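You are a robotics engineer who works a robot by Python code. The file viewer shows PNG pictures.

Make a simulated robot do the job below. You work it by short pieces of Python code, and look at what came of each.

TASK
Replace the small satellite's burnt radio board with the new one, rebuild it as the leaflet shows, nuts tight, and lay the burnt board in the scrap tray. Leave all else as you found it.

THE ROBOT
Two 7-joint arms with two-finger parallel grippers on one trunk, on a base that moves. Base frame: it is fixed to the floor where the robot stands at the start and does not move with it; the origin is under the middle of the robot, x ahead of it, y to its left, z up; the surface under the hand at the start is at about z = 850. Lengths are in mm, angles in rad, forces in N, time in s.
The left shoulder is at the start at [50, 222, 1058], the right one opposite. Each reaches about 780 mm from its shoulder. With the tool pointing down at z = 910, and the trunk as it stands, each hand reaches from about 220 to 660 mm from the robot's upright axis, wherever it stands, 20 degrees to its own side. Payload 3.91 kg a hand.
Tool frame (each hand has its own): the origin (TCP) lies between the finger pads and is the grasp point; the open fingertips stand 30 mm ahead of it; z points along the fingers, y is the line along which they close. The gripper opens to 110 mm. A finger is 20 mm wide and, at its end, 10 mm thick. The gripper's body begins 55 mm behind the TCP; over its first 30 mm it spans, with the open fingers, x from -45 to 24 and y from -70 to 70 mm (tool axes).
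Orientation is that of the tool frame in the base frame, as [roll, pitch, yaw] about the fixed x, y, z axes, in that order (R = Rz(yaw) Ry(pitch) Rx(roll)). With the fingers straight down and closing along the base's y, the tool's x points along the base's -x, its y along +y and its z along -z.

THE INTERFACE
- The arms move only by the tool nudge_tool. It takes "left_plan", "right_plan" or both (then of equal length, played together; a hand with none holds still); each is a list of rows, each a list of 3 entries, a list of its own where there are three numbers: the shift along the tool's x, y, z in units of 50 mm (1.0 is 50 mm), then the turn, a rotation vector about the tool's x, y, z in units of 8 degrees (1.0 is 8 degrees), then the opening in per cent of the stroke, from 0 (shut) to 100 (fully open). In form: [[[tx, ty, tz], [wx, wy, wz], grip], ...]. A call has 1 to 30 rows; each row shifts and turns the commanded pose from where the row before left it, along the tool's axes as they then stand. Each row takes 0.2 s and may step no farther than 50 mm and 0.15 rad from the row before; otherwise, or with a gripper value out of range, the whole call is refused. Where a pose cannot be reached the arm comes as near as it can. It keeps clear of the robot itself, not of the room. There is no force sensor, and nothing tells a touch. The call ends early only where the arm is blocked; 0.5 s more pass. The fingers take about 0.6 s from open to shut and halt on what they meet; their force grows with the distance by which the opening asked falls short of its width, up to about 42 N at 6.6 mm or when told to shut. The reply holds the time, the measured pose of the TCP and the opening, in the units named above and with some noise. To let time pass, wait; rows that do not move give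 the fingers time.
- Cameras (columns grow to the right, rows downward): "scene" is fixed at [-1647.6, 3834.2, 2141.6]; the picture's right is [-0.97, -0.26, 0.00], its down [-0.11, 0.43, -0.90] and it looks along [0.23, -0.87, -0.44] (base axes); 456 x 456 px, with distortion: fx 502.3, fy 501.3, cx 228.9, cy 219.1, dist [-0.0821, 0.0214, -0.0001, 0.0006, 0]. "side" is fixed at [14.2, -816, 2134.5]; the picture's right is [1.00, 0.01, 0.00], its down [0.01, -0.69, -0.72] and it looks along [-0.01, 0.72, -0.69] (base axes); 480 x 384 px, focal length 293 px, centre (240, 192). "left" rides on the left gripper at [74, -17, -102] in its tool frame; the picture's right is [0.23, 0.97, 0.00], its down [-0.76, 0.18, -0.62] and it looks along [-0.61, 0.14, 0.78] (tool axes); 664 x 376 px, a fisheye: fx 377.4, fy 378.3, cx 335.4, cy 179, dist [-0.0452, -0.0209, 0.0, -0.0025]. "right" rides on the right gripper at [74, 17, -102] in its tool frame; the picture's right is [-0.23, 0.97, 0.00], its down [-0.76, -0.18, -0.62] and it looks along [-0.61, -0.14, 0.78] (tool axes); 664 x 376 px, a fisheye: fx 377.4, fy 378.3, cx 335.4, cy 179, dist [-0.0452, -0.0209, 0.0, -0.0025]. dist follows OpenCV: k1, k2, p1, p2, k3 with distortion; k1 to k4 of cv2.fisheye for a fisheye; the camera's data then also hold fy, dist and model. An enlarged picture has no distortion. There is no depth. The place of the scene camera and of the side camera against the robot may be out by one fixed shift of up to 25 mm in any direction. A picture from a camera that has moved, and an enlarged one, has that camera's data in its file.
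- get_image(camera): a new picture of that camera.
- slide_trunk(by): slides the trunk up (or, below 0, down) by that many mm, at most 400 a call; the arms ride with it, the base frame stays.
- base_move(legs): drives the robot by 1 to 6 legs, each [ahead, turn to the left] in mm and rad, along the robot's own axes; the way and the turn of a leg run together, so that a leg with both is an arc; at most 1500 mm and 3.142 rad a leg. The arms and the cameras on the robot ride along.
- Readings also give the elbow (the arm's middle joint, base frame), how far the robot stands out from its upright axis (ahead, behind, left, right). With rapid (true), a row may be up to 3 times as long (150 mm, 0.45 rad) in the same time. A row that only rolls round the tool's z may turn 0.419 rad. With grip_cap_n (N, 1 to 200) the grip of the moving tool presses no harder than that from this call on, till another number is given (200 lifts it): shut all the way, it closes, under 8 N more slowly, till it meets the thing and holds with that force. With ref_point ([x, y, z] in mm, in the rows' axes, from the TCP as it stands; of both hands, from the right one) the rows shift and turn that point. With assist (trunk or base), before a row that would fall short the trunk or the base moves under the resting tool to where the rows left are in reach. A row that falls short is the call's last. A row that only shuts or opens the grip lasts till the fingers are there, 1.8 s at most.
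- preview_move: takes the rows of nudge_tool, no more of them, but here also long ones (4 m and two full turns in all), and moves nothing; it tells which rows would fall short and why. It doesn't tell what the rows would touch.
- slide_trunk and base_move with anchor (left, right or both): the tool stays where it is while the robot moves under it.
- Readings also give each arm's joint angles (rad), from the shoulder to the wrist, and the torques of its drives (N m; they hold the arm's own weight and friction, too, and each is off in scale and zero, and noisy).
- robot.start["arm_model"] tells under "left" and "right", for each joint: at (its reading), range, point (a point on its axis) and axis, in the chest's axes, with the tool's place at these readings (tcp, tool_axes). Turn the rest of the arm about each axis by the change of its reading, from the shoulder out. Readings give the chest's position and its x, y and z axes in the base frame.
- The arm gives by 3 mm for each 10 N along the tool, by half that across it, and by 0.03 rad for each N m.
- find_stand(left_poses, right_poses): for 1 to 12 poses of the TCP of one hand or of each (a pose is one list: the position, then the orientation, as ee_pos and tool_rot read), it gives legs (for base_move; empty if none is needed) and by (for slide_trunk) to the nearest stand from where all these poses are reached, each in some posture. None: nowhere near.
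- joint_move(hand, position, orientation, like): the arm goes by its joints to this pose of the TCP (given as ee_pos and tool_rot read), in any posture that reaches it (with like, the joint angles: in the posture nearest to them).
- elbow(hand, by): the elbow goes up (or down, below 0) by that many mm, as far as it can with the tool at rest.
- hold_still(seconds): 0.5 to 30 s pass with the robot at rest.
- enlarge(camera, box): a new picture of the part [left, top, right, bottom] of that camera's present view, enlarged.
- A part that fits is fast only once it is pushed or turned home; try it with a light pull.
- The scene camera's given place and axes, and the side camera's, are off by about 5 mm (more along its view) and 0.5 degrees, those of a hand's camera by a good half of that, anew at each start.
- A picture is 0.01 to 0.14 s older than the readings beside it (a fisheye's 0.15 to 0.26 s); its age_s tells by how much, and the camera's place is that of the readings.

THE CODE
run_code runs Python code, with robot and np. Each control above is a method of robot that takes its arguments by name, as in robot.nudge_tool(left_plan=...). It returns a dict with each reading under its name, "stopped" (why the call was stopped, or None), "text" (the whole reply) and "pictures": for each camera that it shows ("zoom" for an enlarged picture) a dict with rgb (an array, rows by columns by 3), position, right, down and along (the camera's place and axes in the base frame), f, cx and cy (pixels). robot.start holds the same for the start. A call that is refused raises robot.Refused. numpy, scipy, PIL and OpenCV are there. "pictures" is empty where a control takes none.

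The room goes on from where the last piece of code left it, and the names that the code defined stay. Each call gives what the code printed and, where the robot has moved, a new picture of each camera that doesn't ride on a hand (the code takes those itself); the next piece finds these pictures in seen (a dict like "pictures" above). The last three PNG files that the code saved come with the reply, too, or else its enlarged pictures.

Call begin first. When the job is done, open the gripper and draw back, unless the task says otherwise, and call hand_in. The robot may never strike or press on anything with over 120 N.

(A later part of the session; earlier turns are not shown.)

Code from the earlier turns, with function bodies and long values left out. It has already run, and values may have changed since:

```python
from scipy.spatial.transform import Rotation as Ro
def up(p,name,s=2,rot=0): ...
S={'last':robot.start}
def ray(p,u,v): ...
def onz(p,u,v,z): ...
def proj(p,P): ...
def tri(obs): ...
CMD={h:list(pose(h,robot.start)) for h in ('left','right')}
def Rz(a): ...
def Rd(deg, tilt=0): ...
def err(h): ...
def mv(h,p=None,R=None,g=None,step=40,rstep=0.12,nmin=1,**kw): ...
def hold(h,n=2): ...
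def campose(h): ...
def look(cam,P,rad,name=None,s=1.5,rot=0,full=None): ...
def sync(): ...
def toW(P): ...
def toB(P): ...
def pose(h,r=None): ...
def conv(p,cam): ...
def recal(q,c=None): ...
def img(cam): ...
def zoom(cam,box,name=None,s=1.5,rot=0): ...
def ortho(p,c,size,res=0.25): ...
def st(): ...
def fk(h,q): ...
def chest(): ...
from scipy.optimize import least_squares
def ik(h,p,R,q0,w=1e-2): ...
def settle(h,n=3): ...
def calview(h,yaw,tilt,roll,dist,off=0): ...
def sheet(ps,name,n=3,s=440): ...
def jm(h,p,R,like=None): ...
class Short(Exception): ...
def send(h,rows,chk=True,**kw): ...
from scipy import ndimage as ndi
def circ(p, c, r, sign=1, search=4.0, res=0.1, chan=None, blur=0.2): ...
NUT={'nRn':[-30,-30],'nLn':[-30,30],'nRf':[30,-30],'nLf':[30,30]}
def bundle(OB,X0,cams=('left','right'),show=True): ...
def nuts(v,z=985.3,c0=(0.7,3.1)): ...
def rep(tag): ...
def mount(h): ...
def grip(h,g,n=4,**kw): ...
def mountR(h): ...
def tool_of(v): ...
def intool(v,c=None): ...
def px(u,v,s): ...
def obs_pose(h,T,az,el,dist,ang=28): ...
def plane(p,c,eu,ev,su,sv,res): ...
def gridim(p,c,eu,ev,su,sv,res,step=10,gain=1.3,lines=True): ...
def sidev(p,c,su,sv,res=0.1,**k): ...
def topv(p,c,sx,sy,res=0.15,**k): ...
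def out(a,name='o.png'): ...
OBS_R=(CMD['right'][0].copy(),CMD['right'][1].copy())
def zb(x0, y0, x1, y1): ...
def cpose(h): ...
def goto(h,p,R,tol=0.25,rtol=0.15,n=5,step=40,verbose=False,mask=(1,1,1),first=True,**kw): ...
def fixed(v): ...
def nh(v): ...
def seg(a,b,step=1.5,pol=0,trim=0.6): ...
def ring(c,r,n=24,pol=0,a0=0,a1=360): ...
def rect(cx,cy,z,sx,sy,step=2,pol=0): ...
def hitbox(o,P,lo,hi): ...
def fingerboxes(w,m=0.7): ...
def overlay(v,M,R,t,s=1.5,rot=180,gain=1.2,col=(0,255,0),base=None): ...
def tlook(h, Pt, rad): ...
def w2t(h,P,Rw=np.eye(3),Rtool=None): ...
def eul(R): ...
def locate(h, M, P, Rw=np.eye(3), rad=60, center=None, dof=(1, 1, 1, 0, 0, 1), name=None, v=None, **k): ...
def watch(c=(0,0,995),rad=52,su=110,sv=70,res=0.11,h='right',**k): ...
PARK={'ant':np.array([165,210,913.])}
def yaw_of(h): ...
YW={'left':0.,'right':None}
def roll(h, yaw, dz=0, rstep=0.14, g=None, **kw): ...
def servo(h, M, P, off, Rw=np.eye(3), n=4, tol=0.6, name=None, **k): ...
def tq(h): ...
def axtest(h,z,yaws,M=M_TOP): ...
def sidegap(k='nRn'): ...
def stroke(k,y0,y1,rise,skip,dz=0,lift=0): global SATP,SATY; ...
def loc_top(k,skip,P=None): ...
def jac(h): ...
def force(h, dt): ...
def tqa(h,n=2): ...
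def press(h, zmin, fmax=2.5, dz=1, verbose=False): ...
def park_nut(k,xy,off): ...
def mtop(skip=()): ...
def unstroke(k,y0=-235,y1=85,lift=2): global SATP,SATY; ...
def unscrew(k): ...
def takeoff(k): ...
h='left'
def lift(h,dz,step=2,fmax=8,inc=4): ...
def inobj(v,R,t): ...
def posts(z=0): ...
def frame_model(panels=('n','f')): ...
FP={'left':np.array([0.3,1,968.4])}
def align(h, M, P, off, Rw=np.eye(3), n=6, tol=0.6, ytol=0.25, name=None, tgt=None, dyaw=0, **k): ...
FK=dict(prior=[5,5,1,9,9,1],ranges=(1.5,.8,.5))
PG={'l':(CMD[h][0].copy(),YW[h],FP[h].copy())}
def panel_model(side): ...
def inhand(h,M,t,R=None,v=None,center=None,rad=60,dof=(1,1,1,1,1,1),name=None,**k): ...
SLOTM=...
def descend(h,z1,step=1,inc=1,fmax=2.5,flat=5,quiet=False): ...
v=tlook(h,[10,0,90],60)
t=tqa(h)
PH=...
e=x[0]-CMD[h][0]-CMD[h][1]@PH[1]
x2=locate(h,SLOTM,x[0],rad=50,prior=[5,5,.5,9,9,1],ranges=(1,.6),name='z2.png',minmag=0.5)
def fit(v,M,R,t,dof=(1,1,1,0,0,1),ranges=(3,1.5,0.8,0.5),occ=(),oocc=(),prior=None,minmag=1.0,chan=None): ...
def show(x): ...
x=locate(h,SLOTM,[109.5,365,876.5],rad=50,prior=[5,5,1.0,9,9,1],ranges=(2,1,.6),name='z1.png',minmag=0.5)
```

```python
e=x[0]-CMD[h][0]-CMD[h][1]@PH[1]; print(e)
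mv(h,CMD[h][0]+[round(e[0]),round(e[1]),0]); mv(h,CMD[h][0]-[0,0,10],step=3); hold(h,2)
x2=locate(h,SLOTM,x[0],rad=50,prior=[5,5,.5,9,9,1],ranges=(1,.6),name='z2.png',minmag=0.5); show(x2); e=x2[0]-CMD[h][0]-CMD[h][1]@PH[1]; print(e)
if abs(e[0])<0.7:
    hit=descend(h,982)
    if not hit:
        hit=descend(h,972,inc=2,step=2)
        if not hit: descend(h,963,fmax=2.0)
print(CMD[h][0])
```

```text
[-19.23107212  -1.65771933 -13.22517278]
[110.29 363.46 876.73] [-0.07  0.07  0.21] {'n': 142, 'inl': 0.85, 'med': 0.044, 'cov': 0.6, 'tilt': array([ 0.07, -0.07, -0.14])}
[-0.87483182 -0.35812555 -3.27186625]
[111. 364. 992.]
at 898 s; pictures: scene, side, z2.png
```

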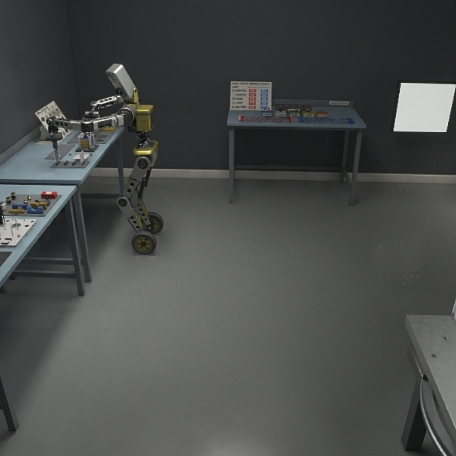

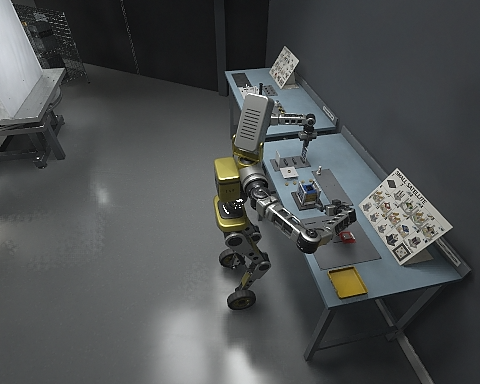

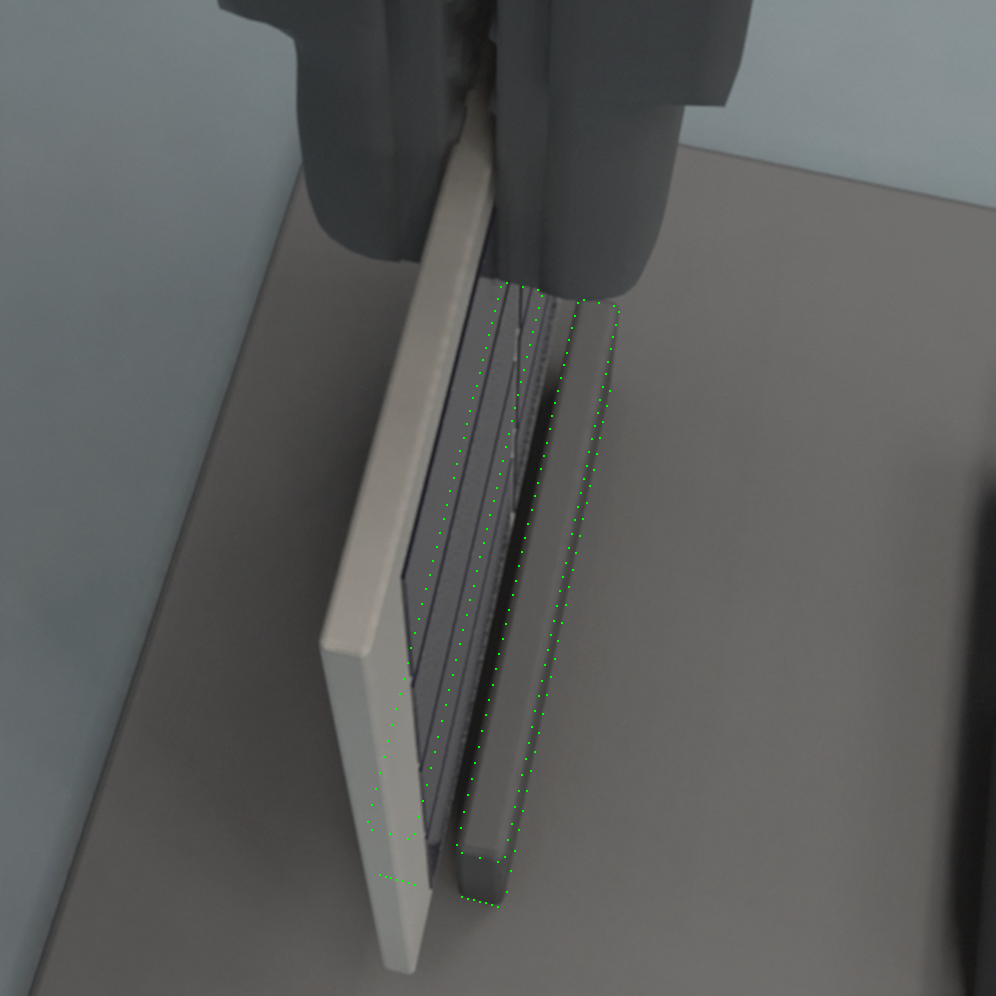

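```python
mv(h,CMD[h][0]+[-1,0,0]); hold(h,2)
x2=locate(h,SLOTM,x2[0],rad=50,prior=[5,5,.5,9,9,1],ranges=(1,.6),minmag=0.5); show(x2); e=x2[0]-CMD[h][0]-CMD[h][1]@PH[1]; print(e)
if abs(e[0])<0.6:
    hit=descend(h,982)
    if not hit:
        hit=descend(h,972,inc=2,step=2)
        if not hit: descend(h,963,fmax=2.0)
print(CMD[h][0])
if CMD[h][0][2]<970:
    PARK['pr']=(CMD[h][0].copy(),YW[h]); grip(h,16/1.1,4); mv(h,CMD[h][0]+[0,0,40],step=8); hold(h,1)
    v=tlook(h,[10,0,90],60); up(v,'z1.png',1.0,180)
```

```text
[110.38 363.35 876.81] [-0.1  -0.07  0.17] {'n': 167, 'inl': 0.71, 'med': 0.079, 'cov': 0.59, 'tilt': array([ 0.1 ,  0.07, -0.17])}
[ 0.21546049 -0.4679063  -3.18597532]
descend ok [[991.0, 0.2, -0.3, 0.1], [990.0, 0.4, -0.4, -0.3], [989.0, 0.4, -0.4, -0.1], [988.0, 0.6, -0.9, -0.7], [987.0, 0.2, -0.2, 0.0], [986.0, 0.5, -0.3, -0.3], [985.0, 0.4, -0.2, -0.2], [984.0, 0.7, -0.4, -0.5], [983.0, 0.2, -0.3, -0.1], [982.0, 0.3, -0.5, -0.1]]
descend ok [[980.0, 0.7, -0.3, -1.1], [978.0, 0.1, -0.2, -0.3], [976.0, 0.1, -0.2, 0.1], [974.0, 0.2, 0.2, 0.2], [972.0, 0.0, -0.1, -0.2]]
descend HIT [[971.0, -0.2, 0.3, 0.4], [970.0, -0.3, -0.4, 0.4], [969.0, -0.3, 0.1, 0.2], [968.0, 0.1, 0.3, 2.3]]
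[110. 364. 968.]
at 919 s; pictures: scene, side, z1.png
```

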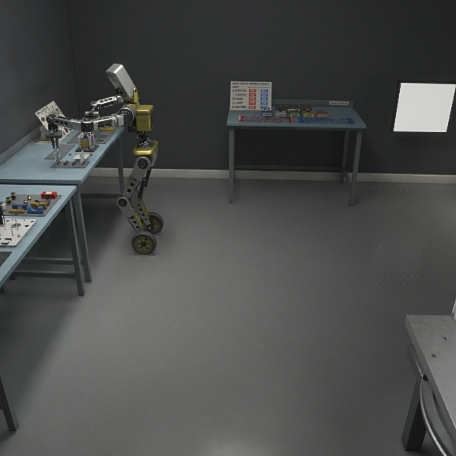

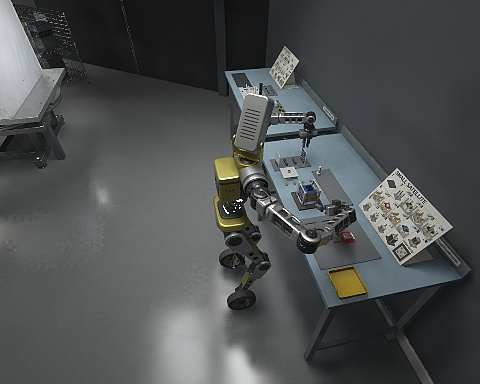

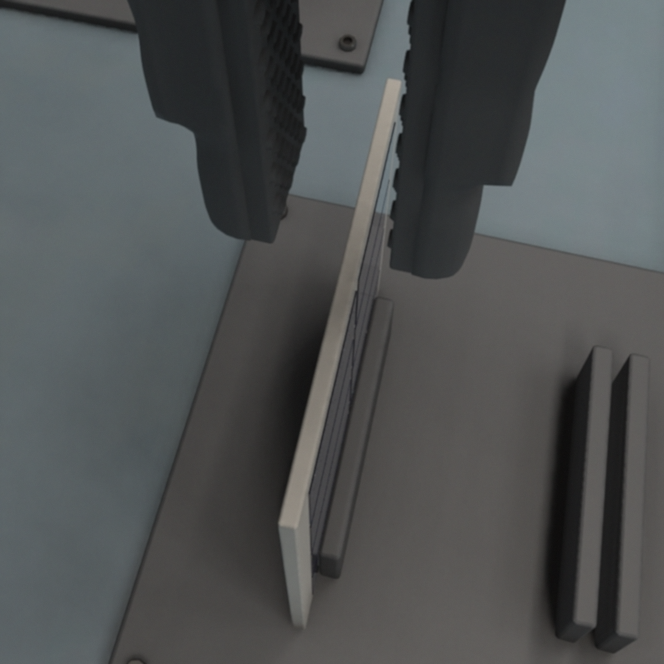

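```python
mv('left',[110,364,1090]); grip('left',100,1)
p,R=obs_pose('left',[0,0,975],-90,7,320); print(p)
mv('left',[0,260,1100]); mv('left',p+[0,20,70],R); mv('left',p,R,step=20); hold('left',2); OBS_L=(p.copy(),R.copy())
h='right'
mv(h,OBS_R[0]+[0,-30,90]); mv(h,[0,-200,1100],Rd(90)); YW[h]=90.; roll(h,0,rstep=0.3); CMD[h][0]=CMD[h][0].round(0)
mv(h,[0,0,1100]); mv(h,[0,0,1040],step=20); hold(h,2); st()
x=locate(h,frame_model('nf'),[0,0,967.5],rad=68,prior=[5,5,2,9,9,1],ranges=(3,1.5,.8,.5),name='z1.png'); show(x); FP[h]=x[0]
out(watch(c=(0,30,945),rad=62,su=110,sv=90,res=0.12,h='left',step=5,lines=False),'z2.png')
```

```text
[  17.3         191.61660372 1016.11064466]
left [  18.7  191.9 1011.3] rpy [  0.21 -54.95 -90.11] w 110.0 q [1.22, 1.16, -1.26, 1.74, 2.31, -1.13, -1.22] el [-235.  481. 1123.]
right [   0.2   -0.1 1041.2] rpy [-0.21  0.    0.15] w 110.0 q [2.07, 0.18, -1.95, 1.6, 2.07, -1.31, 1.25] el [-107. -262. 1297.]
t 936.0 chest [-416.8   -2.9 1161.7] [-404.0, 78.0]
[  1.77   0.07 965.31] [ 0.15 -0.02 -0.15] {'n': 153, 'inl': 0.71, 'med': 0.124, 'cov': 0.51, 'tilt': array([-0.15,  0.02,  0.16])}
at 936 s; pictures: scene, side, z1.png, z2.png
```

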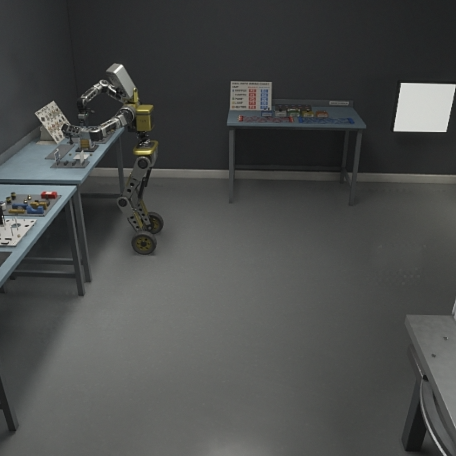

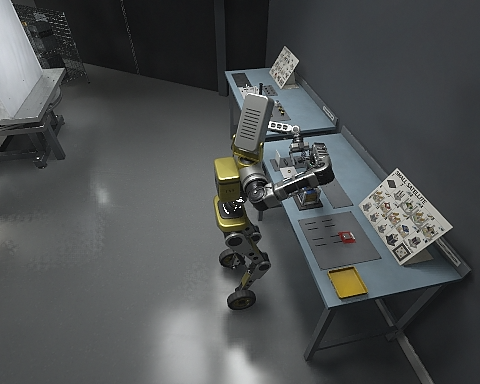

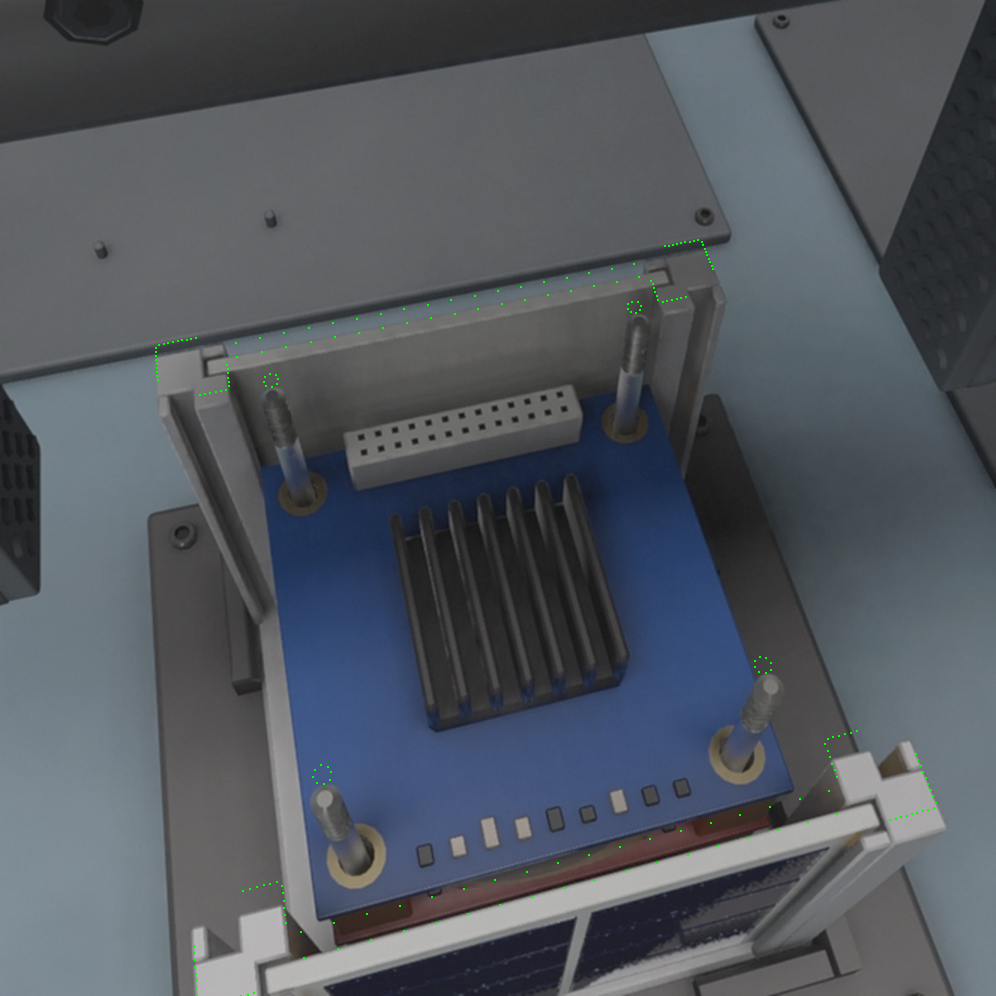

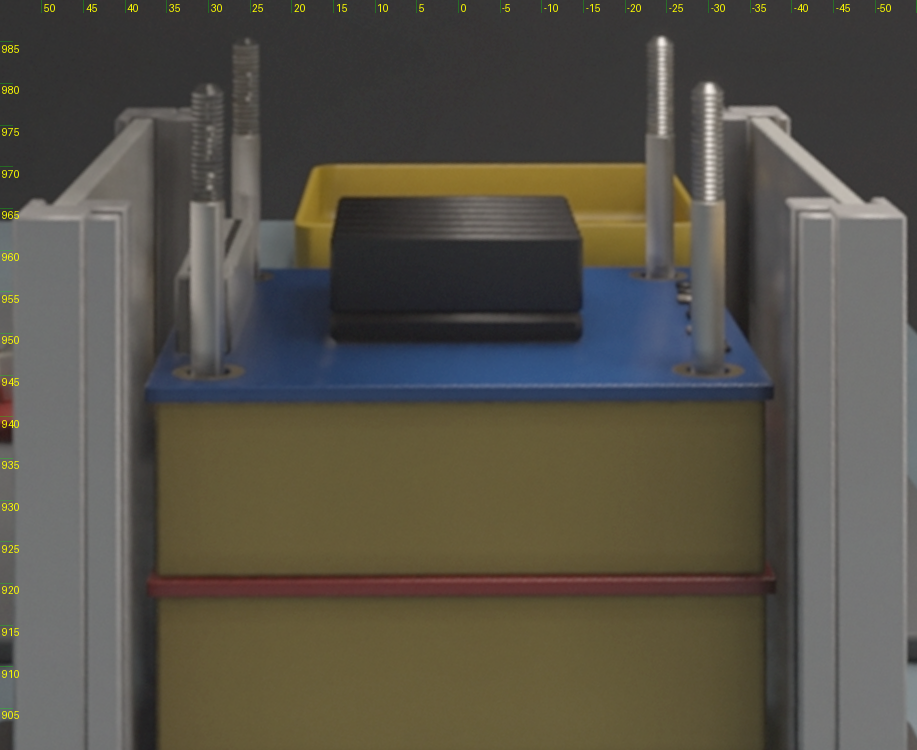

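```python
_fit=fit
def coarse(v,M,R,t,span=4,yspan=0,occ=(),oocc=(),chan=None,step=0.35):
    rgb=np.asarray(v['rgb'],np.float32); im=ndi.gaussian_filter(rgb if chan is None else chan(rgb)[...,None],(1.2,1.2,0)); gy,gx=np.gradient(im,axis=(0,1))
    Jxx=(gx*gx).mean(2);Jyy=(gy*gy).mean(2);Jxy=(gx*gy).mean(2); H,W=Jxx.shape; best=(-1,)
    g=np.arange(-span,span+1e-6,step); dx,dy=[a.ravel() for a in np.meshgrid(g,g)]
    for ya in (np.arange(-yspan,yspan+1e-6,0.6) if yspan else [0]):
        R1=R@Rz(np.radians(ya)); P=M[:,:3]@R1.T+t; T=M[:,3:6]@R1.T; uv=proj(v,P); d=proj(v,P+T*.1)-uv; d/=np.linalg.norm(d,axis=1)[:,None]+1e-12; nx,ny=d[:,1],-d[:,0]
        ok=(uv>8).all(1)&(uv[:,0]<W-9)&(uv[:,1]<H-9)
        for lo,hi in list(v.get('occ',()))+list(occ): ok&=~hitbox(v['position'],P,lo,hi)
        for lo,hi in oocc: ok&=~hitbox(R1.T@(v['position']-t),M[:,:3],lo,hi)
        a=(proj(v,P+R[:,0])-uv)[ok]; b=(proj(v,P+R[:,1])-uv)[ok]; q=uv[ok][None]+dx[:,None,None]*a[None]+dy[:,None,None]*b[None]
        ii=np.clip(np.round(q[...,1]).astype(int),0,H-1); jj=np.clip(np.round(q[...,0]).astype(int),0,W-1)
        m=np.sqrt(np.maximum(Jxx[ii,jj]*nx[ok]**2+2*Jxy[ii,jj]*nx[ok]*ny[ok]+Jyy[ii,jj]*ny[ok]**2,0)); sc=(m/(m+2.0)).mean(1); k=sc.argmax()
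        if sc[k]>best[0]: best=(sc[k],R1,t+R[:,0]*dx[k]+R[:,1]*dy[k])
    return best[1],best[2]
def fit(v,M,R,t,dof=(1,1,1,0,0,1),span=0,yspan=0,**k):
    if span: R,t=coarse(v,M,R,np.array(t,float),span,yspan,k.get('occ',()),k.get('oocc',()),k.get('chan'))
    return _fit(v,M,R,t,dof,**k)
FK=dict(prior=[5,5,2,9,9,2],ranges=(1.0,.7,.5),span=4)
x=locate(h,frame_model('nf'),[0,0,966],rad=68,name='z1.png',**FK); show(x); FP[h]=x[0]
for y in (90,45,0,-45,-90,0):
    roll(h,y,rstep=0.3); hold(h,2)
    x=locate(h,frame_model('nf'),FP[h],rad=68,**FK); print(y,(-x[2]['Rt'].T@x[2]['tt']).round(2),end=' '); show(x)
```

```text
[ -1.2    0.08 965.53] [ 0.15 -0.02 -0.15] {'n': 209, 'inl': 0.89, 'med': 0.101, 'cov': 0.89, 'tilt': array([-0.15,  0.02,  0.16])}
90 [ 1.6  -0.12 74.11] [ -1.46  -0.04 965.89] [-0.12 -0.11 -0.  ] {'n': 210, 'inl': 0.85, 'med': 0.123, 'cov': 0.85, 'tilt': array([0.12, 0.11, 0.09])}
45 [ 1.78 -0.09 73.82] [ -1.82   0.18 966.18] [ 0.07  0.03 -0.03] {'n': 199, 'inl': 0.86, 'med': 0.087, 'cov': 0.85, 'tilt': array([-0.07, -0.03,  0.12])}
0 [ 1.44 -0.03 73.99] [ -1.44   0.14 966.01] [ 0.08 -0.   -0.05] {'n': 209, 'inl': 0.88, 'med': 0.099, 'cov': 0.88, 'tilt': array([-0.08,  0.  ,  0.15])}
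-45 [ 1.45  0.03 73.89] [ -1.15   0.31 966.1 ] [ 0.26 -0.23  0.11] {'n': 200, 'inl': 0.92, 'med': 0.08, 'cov': 0.9, 'tilt': array([-0.26,  0.23, -0.03])}
-90 [ 0.74 -0.15 74.12] [ -0.66   0.22 965.88] [ 0.05 -0.06  0.2 ] {'n': 210, 'inl': 0.91, 'med': 0.091, 'cov': 0.91, 'tilt': array([-0.05,  0.06,  0.03])}
0 [ 1.44 -0.51 73.77] [ -1.57   0.54 966.23] [ 0.02  0.11 -0.02] {'n': 209, 'inl': 0.91, 'med': 0.109, 'cov': 0.91, 'tilt': array([-0.02, -0.11,  0.04])}
at 947 s; pictures: scene, side, z1.png
```

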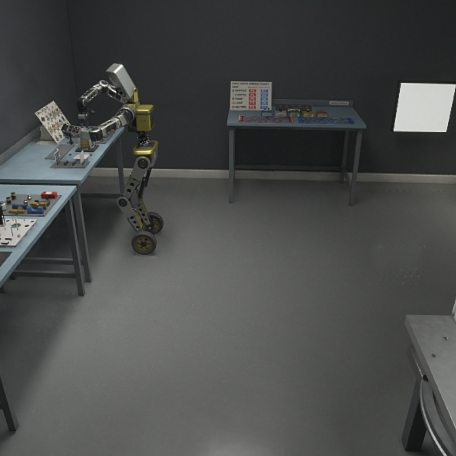

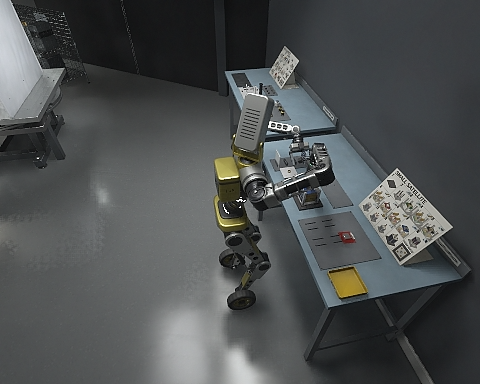

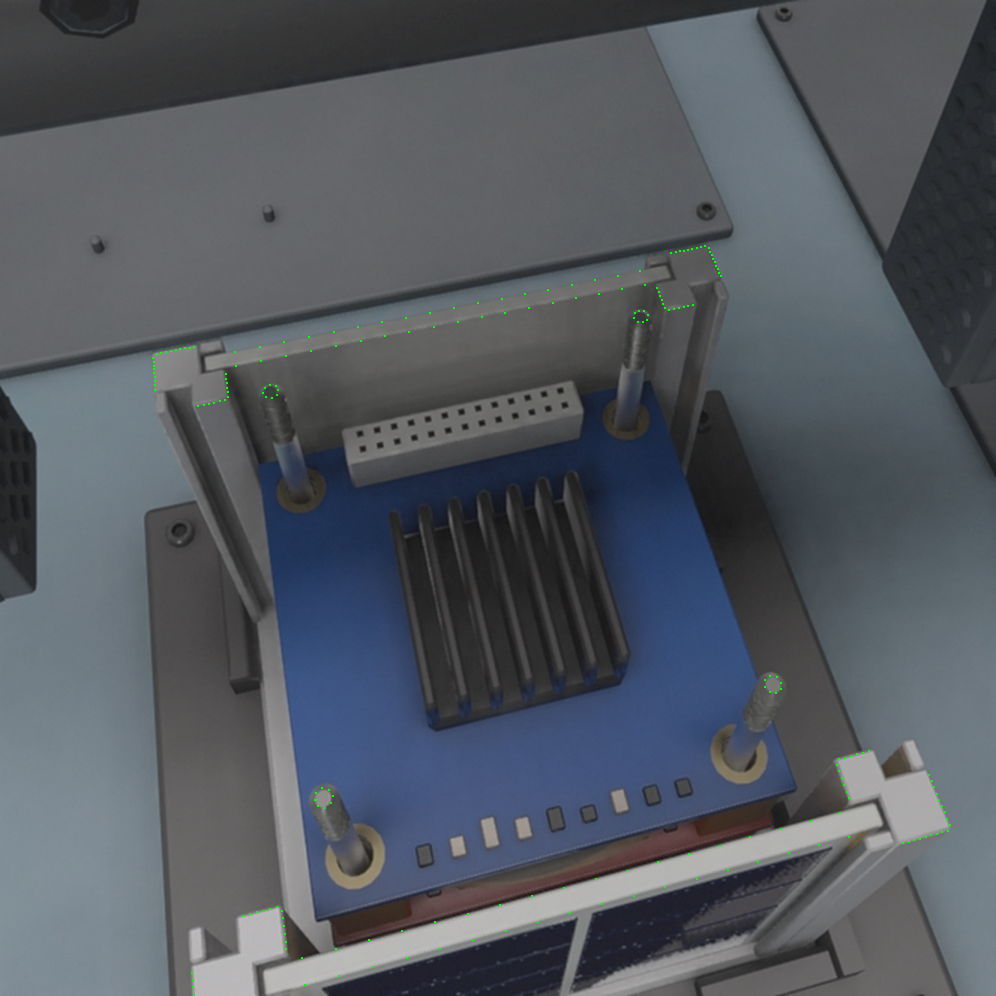

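```python
BOARD=np.vstack([rect(0,0,0,74,74,1.5)]+[ring(c+[0],4.4,20) for c in NUT.values()])
BOARDH=np.vstack([BOARD]+[ring(c+[0],2.7,14) for c in NUT.values()])
CONN=([27.5,-21.5,0],[36,21.5,10.5]); SINK=([-16.5,-16.5,0],[16.5,16.5,13])
BK=dict(prior=[5,5,2,9,9,3],ranges=(1.0,.7,.5),span=3,oocc=[CONN,SINK])
grip(h,44/1.1,1); mv(h,[-1,0,1012],step=15); hold(h,2)
x=align(h,BOARD,FP[h]-[0,0,22],[0,0,0],rad=60,name='z1.png',**BK)
assert np.abs(x[2]['e']).max()<0.8 and x[2]['inl']>0.6
t=tqa(h); mv(h,[*CMD[h][0][:2],round(x[0][2]+2+31)],step=6); print(force(h,tqa(h)-t).round(1)); t=tqa(h)
grip(h,0,5,grip_cap_n=25); print(S['last'][h+'_gripper_width'],force(h,tqa(h)-t).round(1),CMD[h][0])
lift(h,6,1,inc=2,fmax=6)
out(watch(c=(0,30,955),rad=62,su=110,sv=70,res=0.12,h='left',step=5,lines=False),'z2.png')
```

```text
align 1 err [-0.46  0.  ] -0.14 at [ -1.46   0.   944.2 ] [-0.02  0.06  0.2 ] 0.94 165 tilt [ 0.02 -0.06  0.14]
[ 0.5  0.1 -0.4]
31.0 [-0.3 -0.6  0.1] [ -1.   0. 977.]
lift [[979.0, -0.8, 0.5, 0.8], [981.0, 0.2, -0.1, 0.8], [983.0, -0.4, 0.3, 0.5]]
at 959 s; pictures: scene, side, z1.png, z2.png
```

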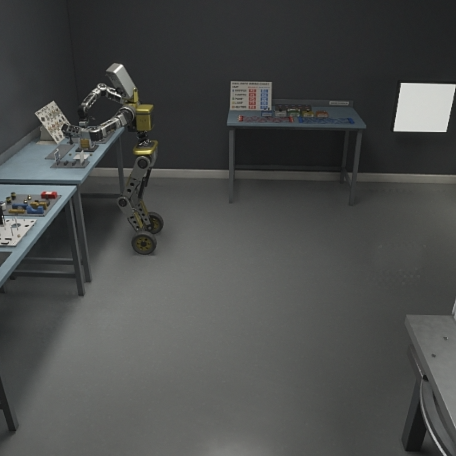

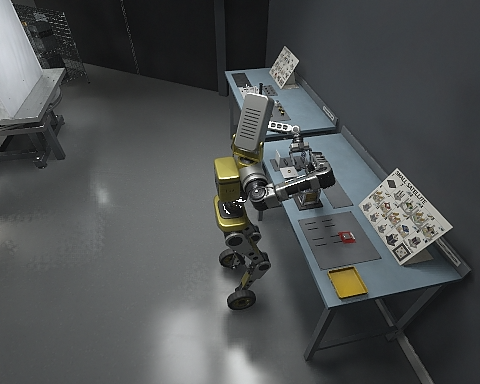

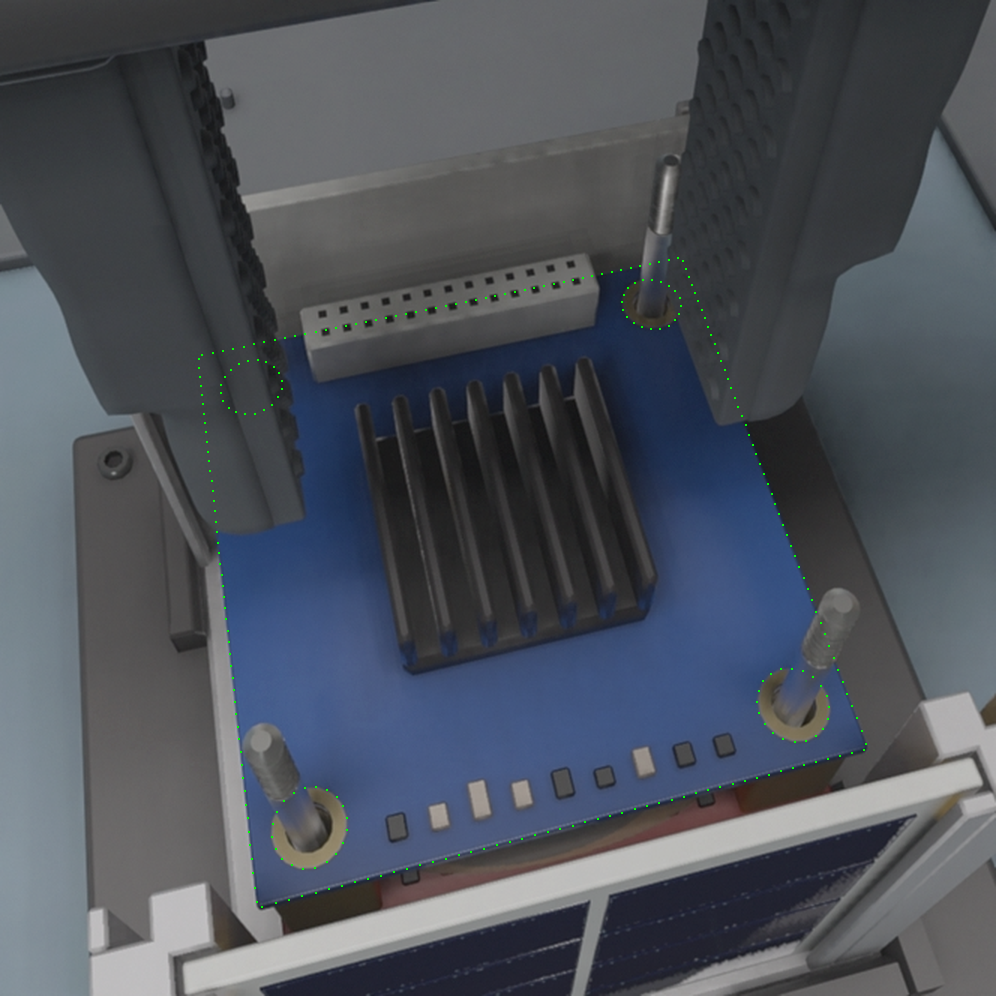

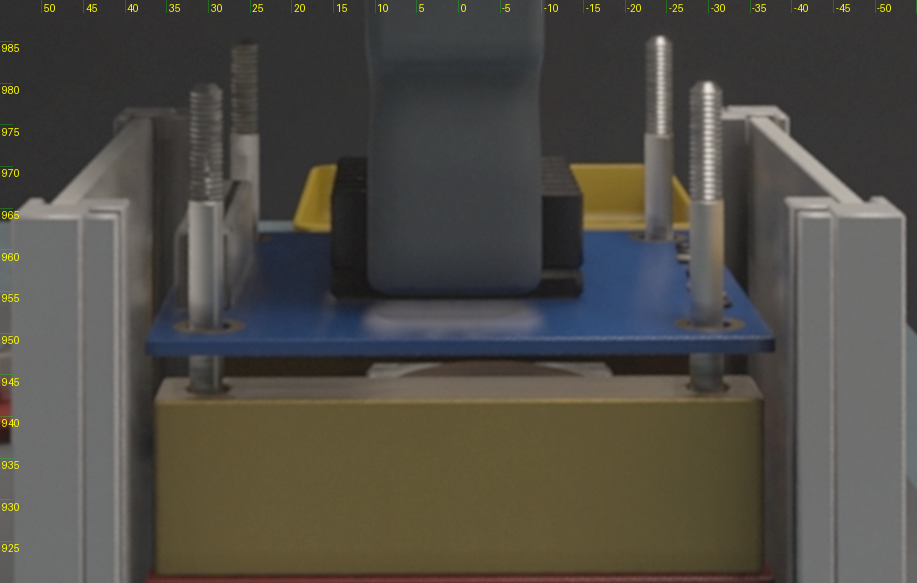

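```python
lift(h,38,2,inc=4,fmax=5); hold(h,1)
BH=inhand(h,BOARDH,[0,0,33],rad=58,prior=[3,3,2,2,2,2],ranges=(1,.7,.5),span=2,oocc=[CONN,SINK],name='z1.png')
x=locate(h,frame_model('nf'),FP[h],rad=75,occ=[([-38,-38,32],[38,38,36])],**FK); show(x); print(x[0]-CMD[h][0]-CMD[h][1]@BH[1])
mv(h,[-1,0,1045],step=10); mv(h,[-47,-200,1045]); mv(h,[-47,-200,910],step=25); hold(h,2)
v=tlook(h,[0,0,40],70); up(v,'z2.png',1.2,180)
```

```text
lift [[987.0, -0.3, 0.2, -0.9], [991.0, -0.4, 0.2, -1.2], [995.0, -0.1, -0.2, -0.3], [999.0, -0.2, -0.2, -0.8], [1003.0, -0.8, 0.4, -0.1], [1007.0, -0.6, -0.0, 0.3], [1011.0, -1.0, -0.5, -0.5], [1015.0, -0.3, 0.4, -0.2], [1019.0, -0.8, -0.1, -0.9], [1021.0, 0.0, -0.0, -1.4]]
in hand [ 0.7   0.04 33.  ] [0.36 0.37 0.14] {'n': 168, 'inl': 0.95, 'med': 0.035, 'cov': 0.95}
[ -1.46   0.43 966.15] [-0.    0.11 -0.08] {'n': 102, 'inl': 0.96, 'med': 0.045, 'cov': 0.96, 'tilt': array([ 0.  , -0.11,  0.15])}
[  0.24202816   0.39262072 -21.84472522]
at 974 s; pictures: scene, side, z1.png, z2.png
```

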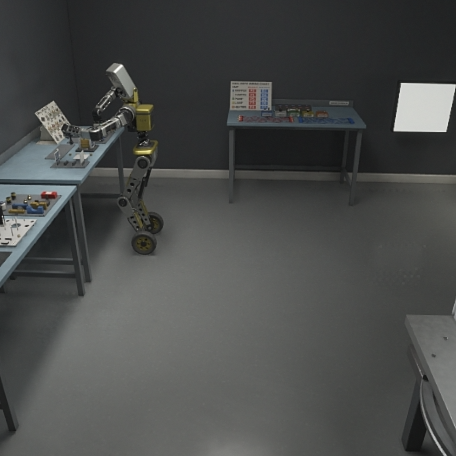

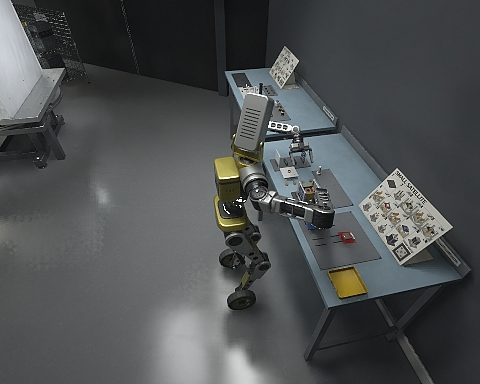

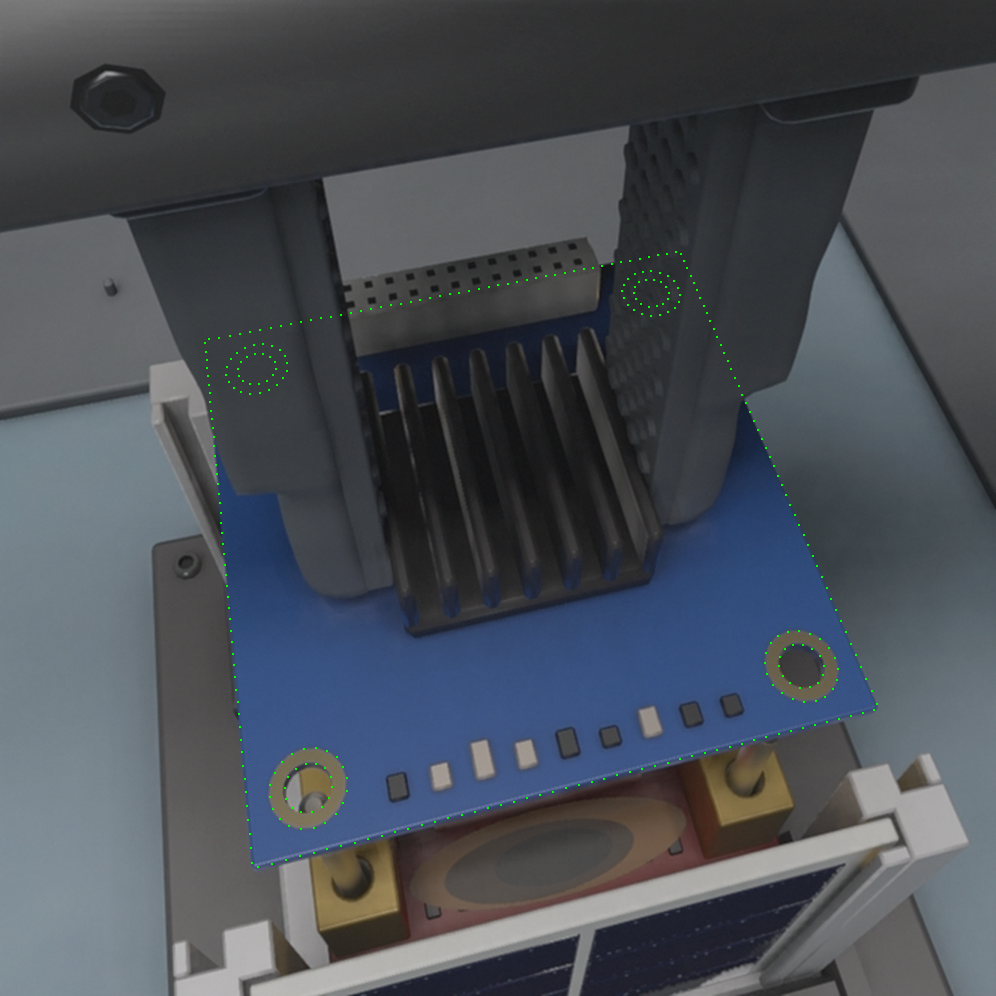

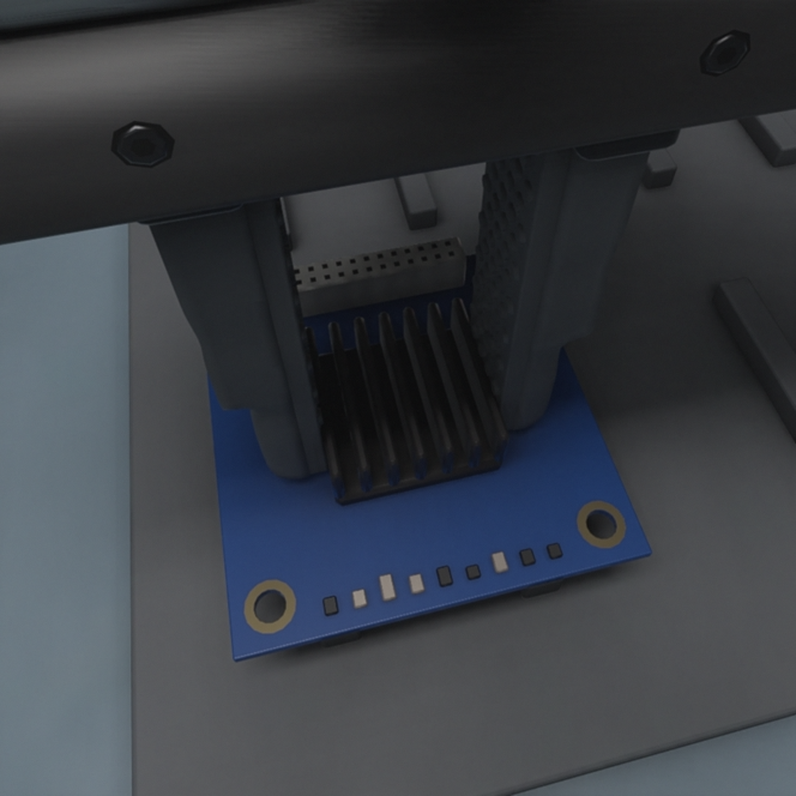

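```python
mv(h,[-47,-200,902],step=4); hit=descend(h,886,fmax=2.0); PARK['blue']=CMD[h][0].copy()
assert hit
grip(h,46/1.1,4); mv(h,CMD[h][0]+[0,0,30],step=10); hold(h,1)
x=locate(h,BOARDH,PARK['blue']-[0,0,32.5],rad=55,dof=(1,1,1,1,1,1),prior=[5,5,2,2,2,3],ranges=(1,.7,.5),span=2,oocc=[CONN,SINK]); show(x); BLUEP=x[0]
mv(h,[-47,-200,1050]); grip(h,100,1); mv(h,[9,-17,1060]); hold(h,2)
x=locate(h,frame_model('nf'),FP[h],rad=66,**FK); show(x); FP[h]=x[0]
q=inobj(x[2]['v'],x[2]['Rt'],x[2]['tt']-x[2]['Rt']@[0,0,967])
out(topv(q,[0,0,943],90,90,0.09,step=5,gain=1.5),'z1.png'); print(q['position'])
out(watch(c=(0,30,945),rad=62,su=110,sv=70,res=0.12,h='left',step=5,lines=False),'z2.png')
```

```text
descend HIT [[901.0, -0.1, 0.0, 1.0], [900.0, -0.7, 0.2, 1.1], [899.0, -0.9, -0.6, 0.4], [898.0, -0.4, -0.2, 0.7], [897.0, -1.1, -0.5, 4.2]]
[ -47.13 -199.83  864.76] [-0.1   0.13  0.42] {'n': 205, 'inl': 1.0, 'med': 0.036, 'cov': 1.0, 'tilt': array([ 0.07, -0.06,  0.12])}
[ -1.11  -0.12 965.84] [-0.16  0.01 -0.14] {'n': 175, 'inl': 0.88, 'med': 0.085, 'cov': 0.88, 'tilt': array([ 0.16, -0.01,  0.22])}
[ -63.95052586   -3.11348272 1167.37623731]
at 986 s; pictures: scene, side, z1.png, z2.png
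```

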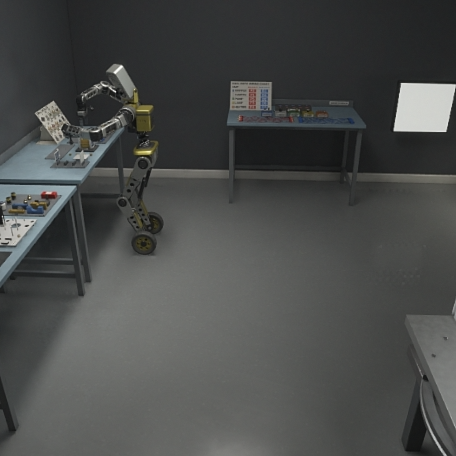

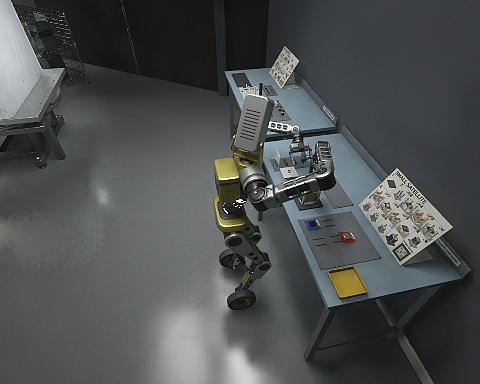

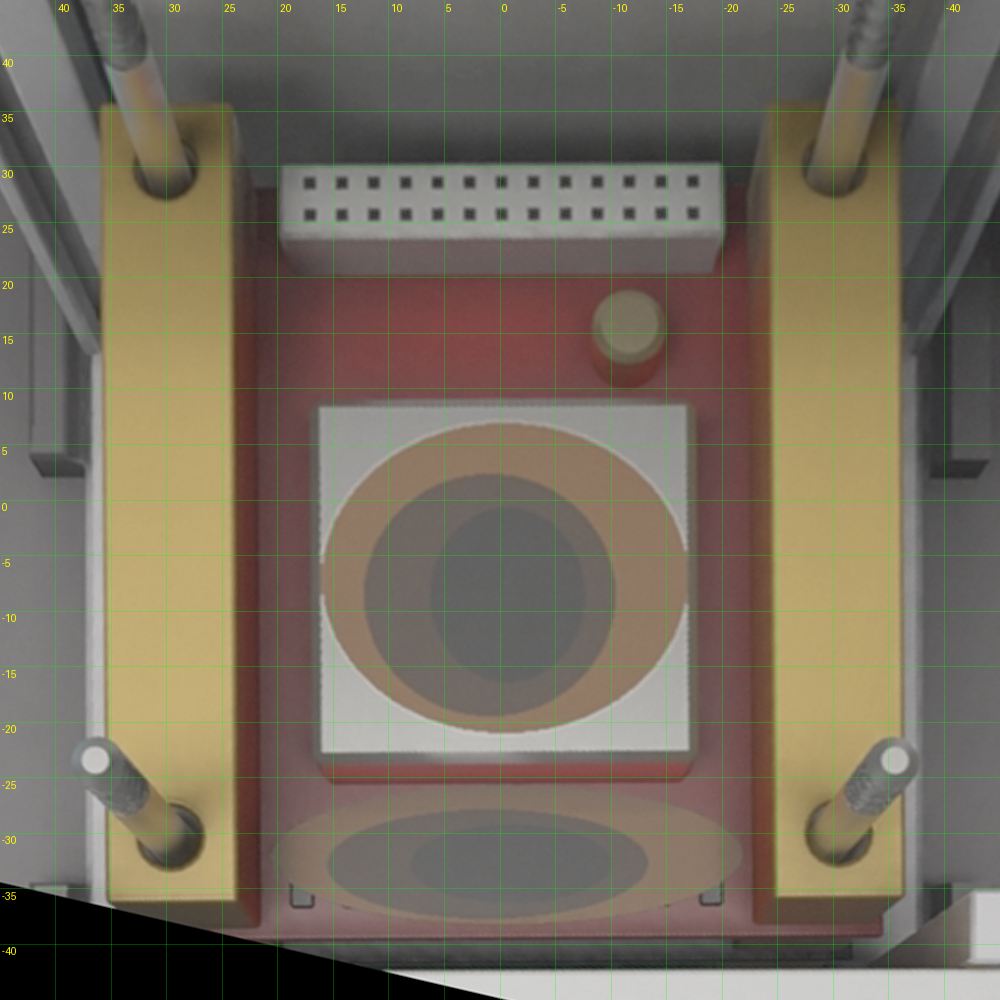

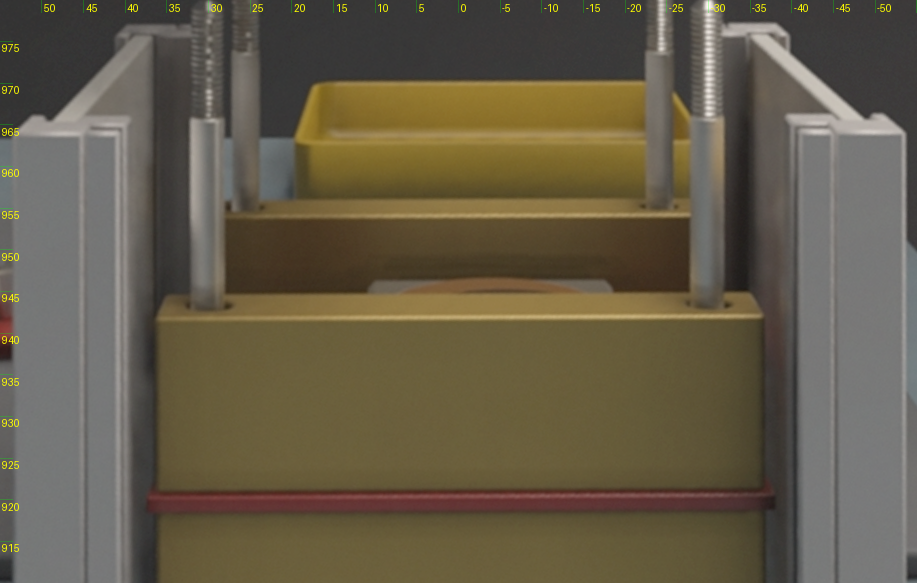

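```python
def spacer_model(side=1):  # origin: middle of the top; camera at -x, on the given y side
    return np.vstack([rect(0,0,0,71.8,11.8,1.2),ring([-30,0,0],3,18),ring([30,0,0],3,18)]+[seg([-36,s_*6,-1],[-36,s_*6,-20],1.2) for s_ in (-1,1)]+[seg([-36,-6,-20],[-36,6,-20],0.8),seg([-36,side*6,-20],[36,side*6,-20],2)])
SPM=spacer_model(1)
SK=dict(prior=[5,5,0.7,9,9,3],ranges=(1.0,.7,.5),span=2.5)
def take_spacer(sy,name):
    h='right'; grip(h,24/1.1,1); mv(h,[-1,30*sy,1040]); mv(h,[-1,30*sy,1005],step=15); hold(h,2)
    x=align(h,SPM,FP[h]+[0,30*sy,-24],[0,0,0],rad=55,name=name,**SK)
    assert np.abs(x[2]['e']).max()<0.8 and x[2]['inl']>0.6
    mv(h,[*CMD[h][0][:2],round(x[0][2]+31-2)],step=6)
    hit=descend(h,round(x[0][2]+31-7),fmax=2.0)
    if hit: mv(h,CMD[h][0]+[0,0,1])
    t=tqa(h); grip(h,0,5,grip_cap_n=30); print(S['last'][h+'_gripper_width'],force(h,tqa(h)-t).round(1),CMD[h][0],'top in tool',CMD[h][0][2]-x[0][2]); zt=CMD[h][0][2]-x[0][2]
    lift(h,6,1,inc=2,fmax=6); return zt
zt=take_spacer(1,'z1.png')
out(watch(c=(0,30,950),rad=62,su=110,sv=70,res=0.12,h='left',step=5,lines=False),'z2.png')
```

```text
align 2 err [ 0.12 -0.12] -0.23 at [ -0.88  29.88 942.45] [-0.13  0.12  0.11] 0.78 248 tilt [ 0.13 -0.12  0.13]
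descend ok [[970.0, -0.1, -0.5, 0.8], [969.0, -0.5, -0.2, 1.2], [968.0, -0.3, 0.0, 0.9], [967.0, -0.8, -0.2, 1.0], [966.0, -0.5, -0.2, 0.8]]
11.1 [-0.3  0.6 -0.5] [ -1.  30. 966.] top in tool 23.55032933361997
lift [[968.0, 0.1, -0.2, -0.4], [970.0, -0.6, -0.7, 0.2], [972.0, -0.4, -0.5, 1.1]]
at 1007 s; pictures: scene, side, z1.png, z2.png
```

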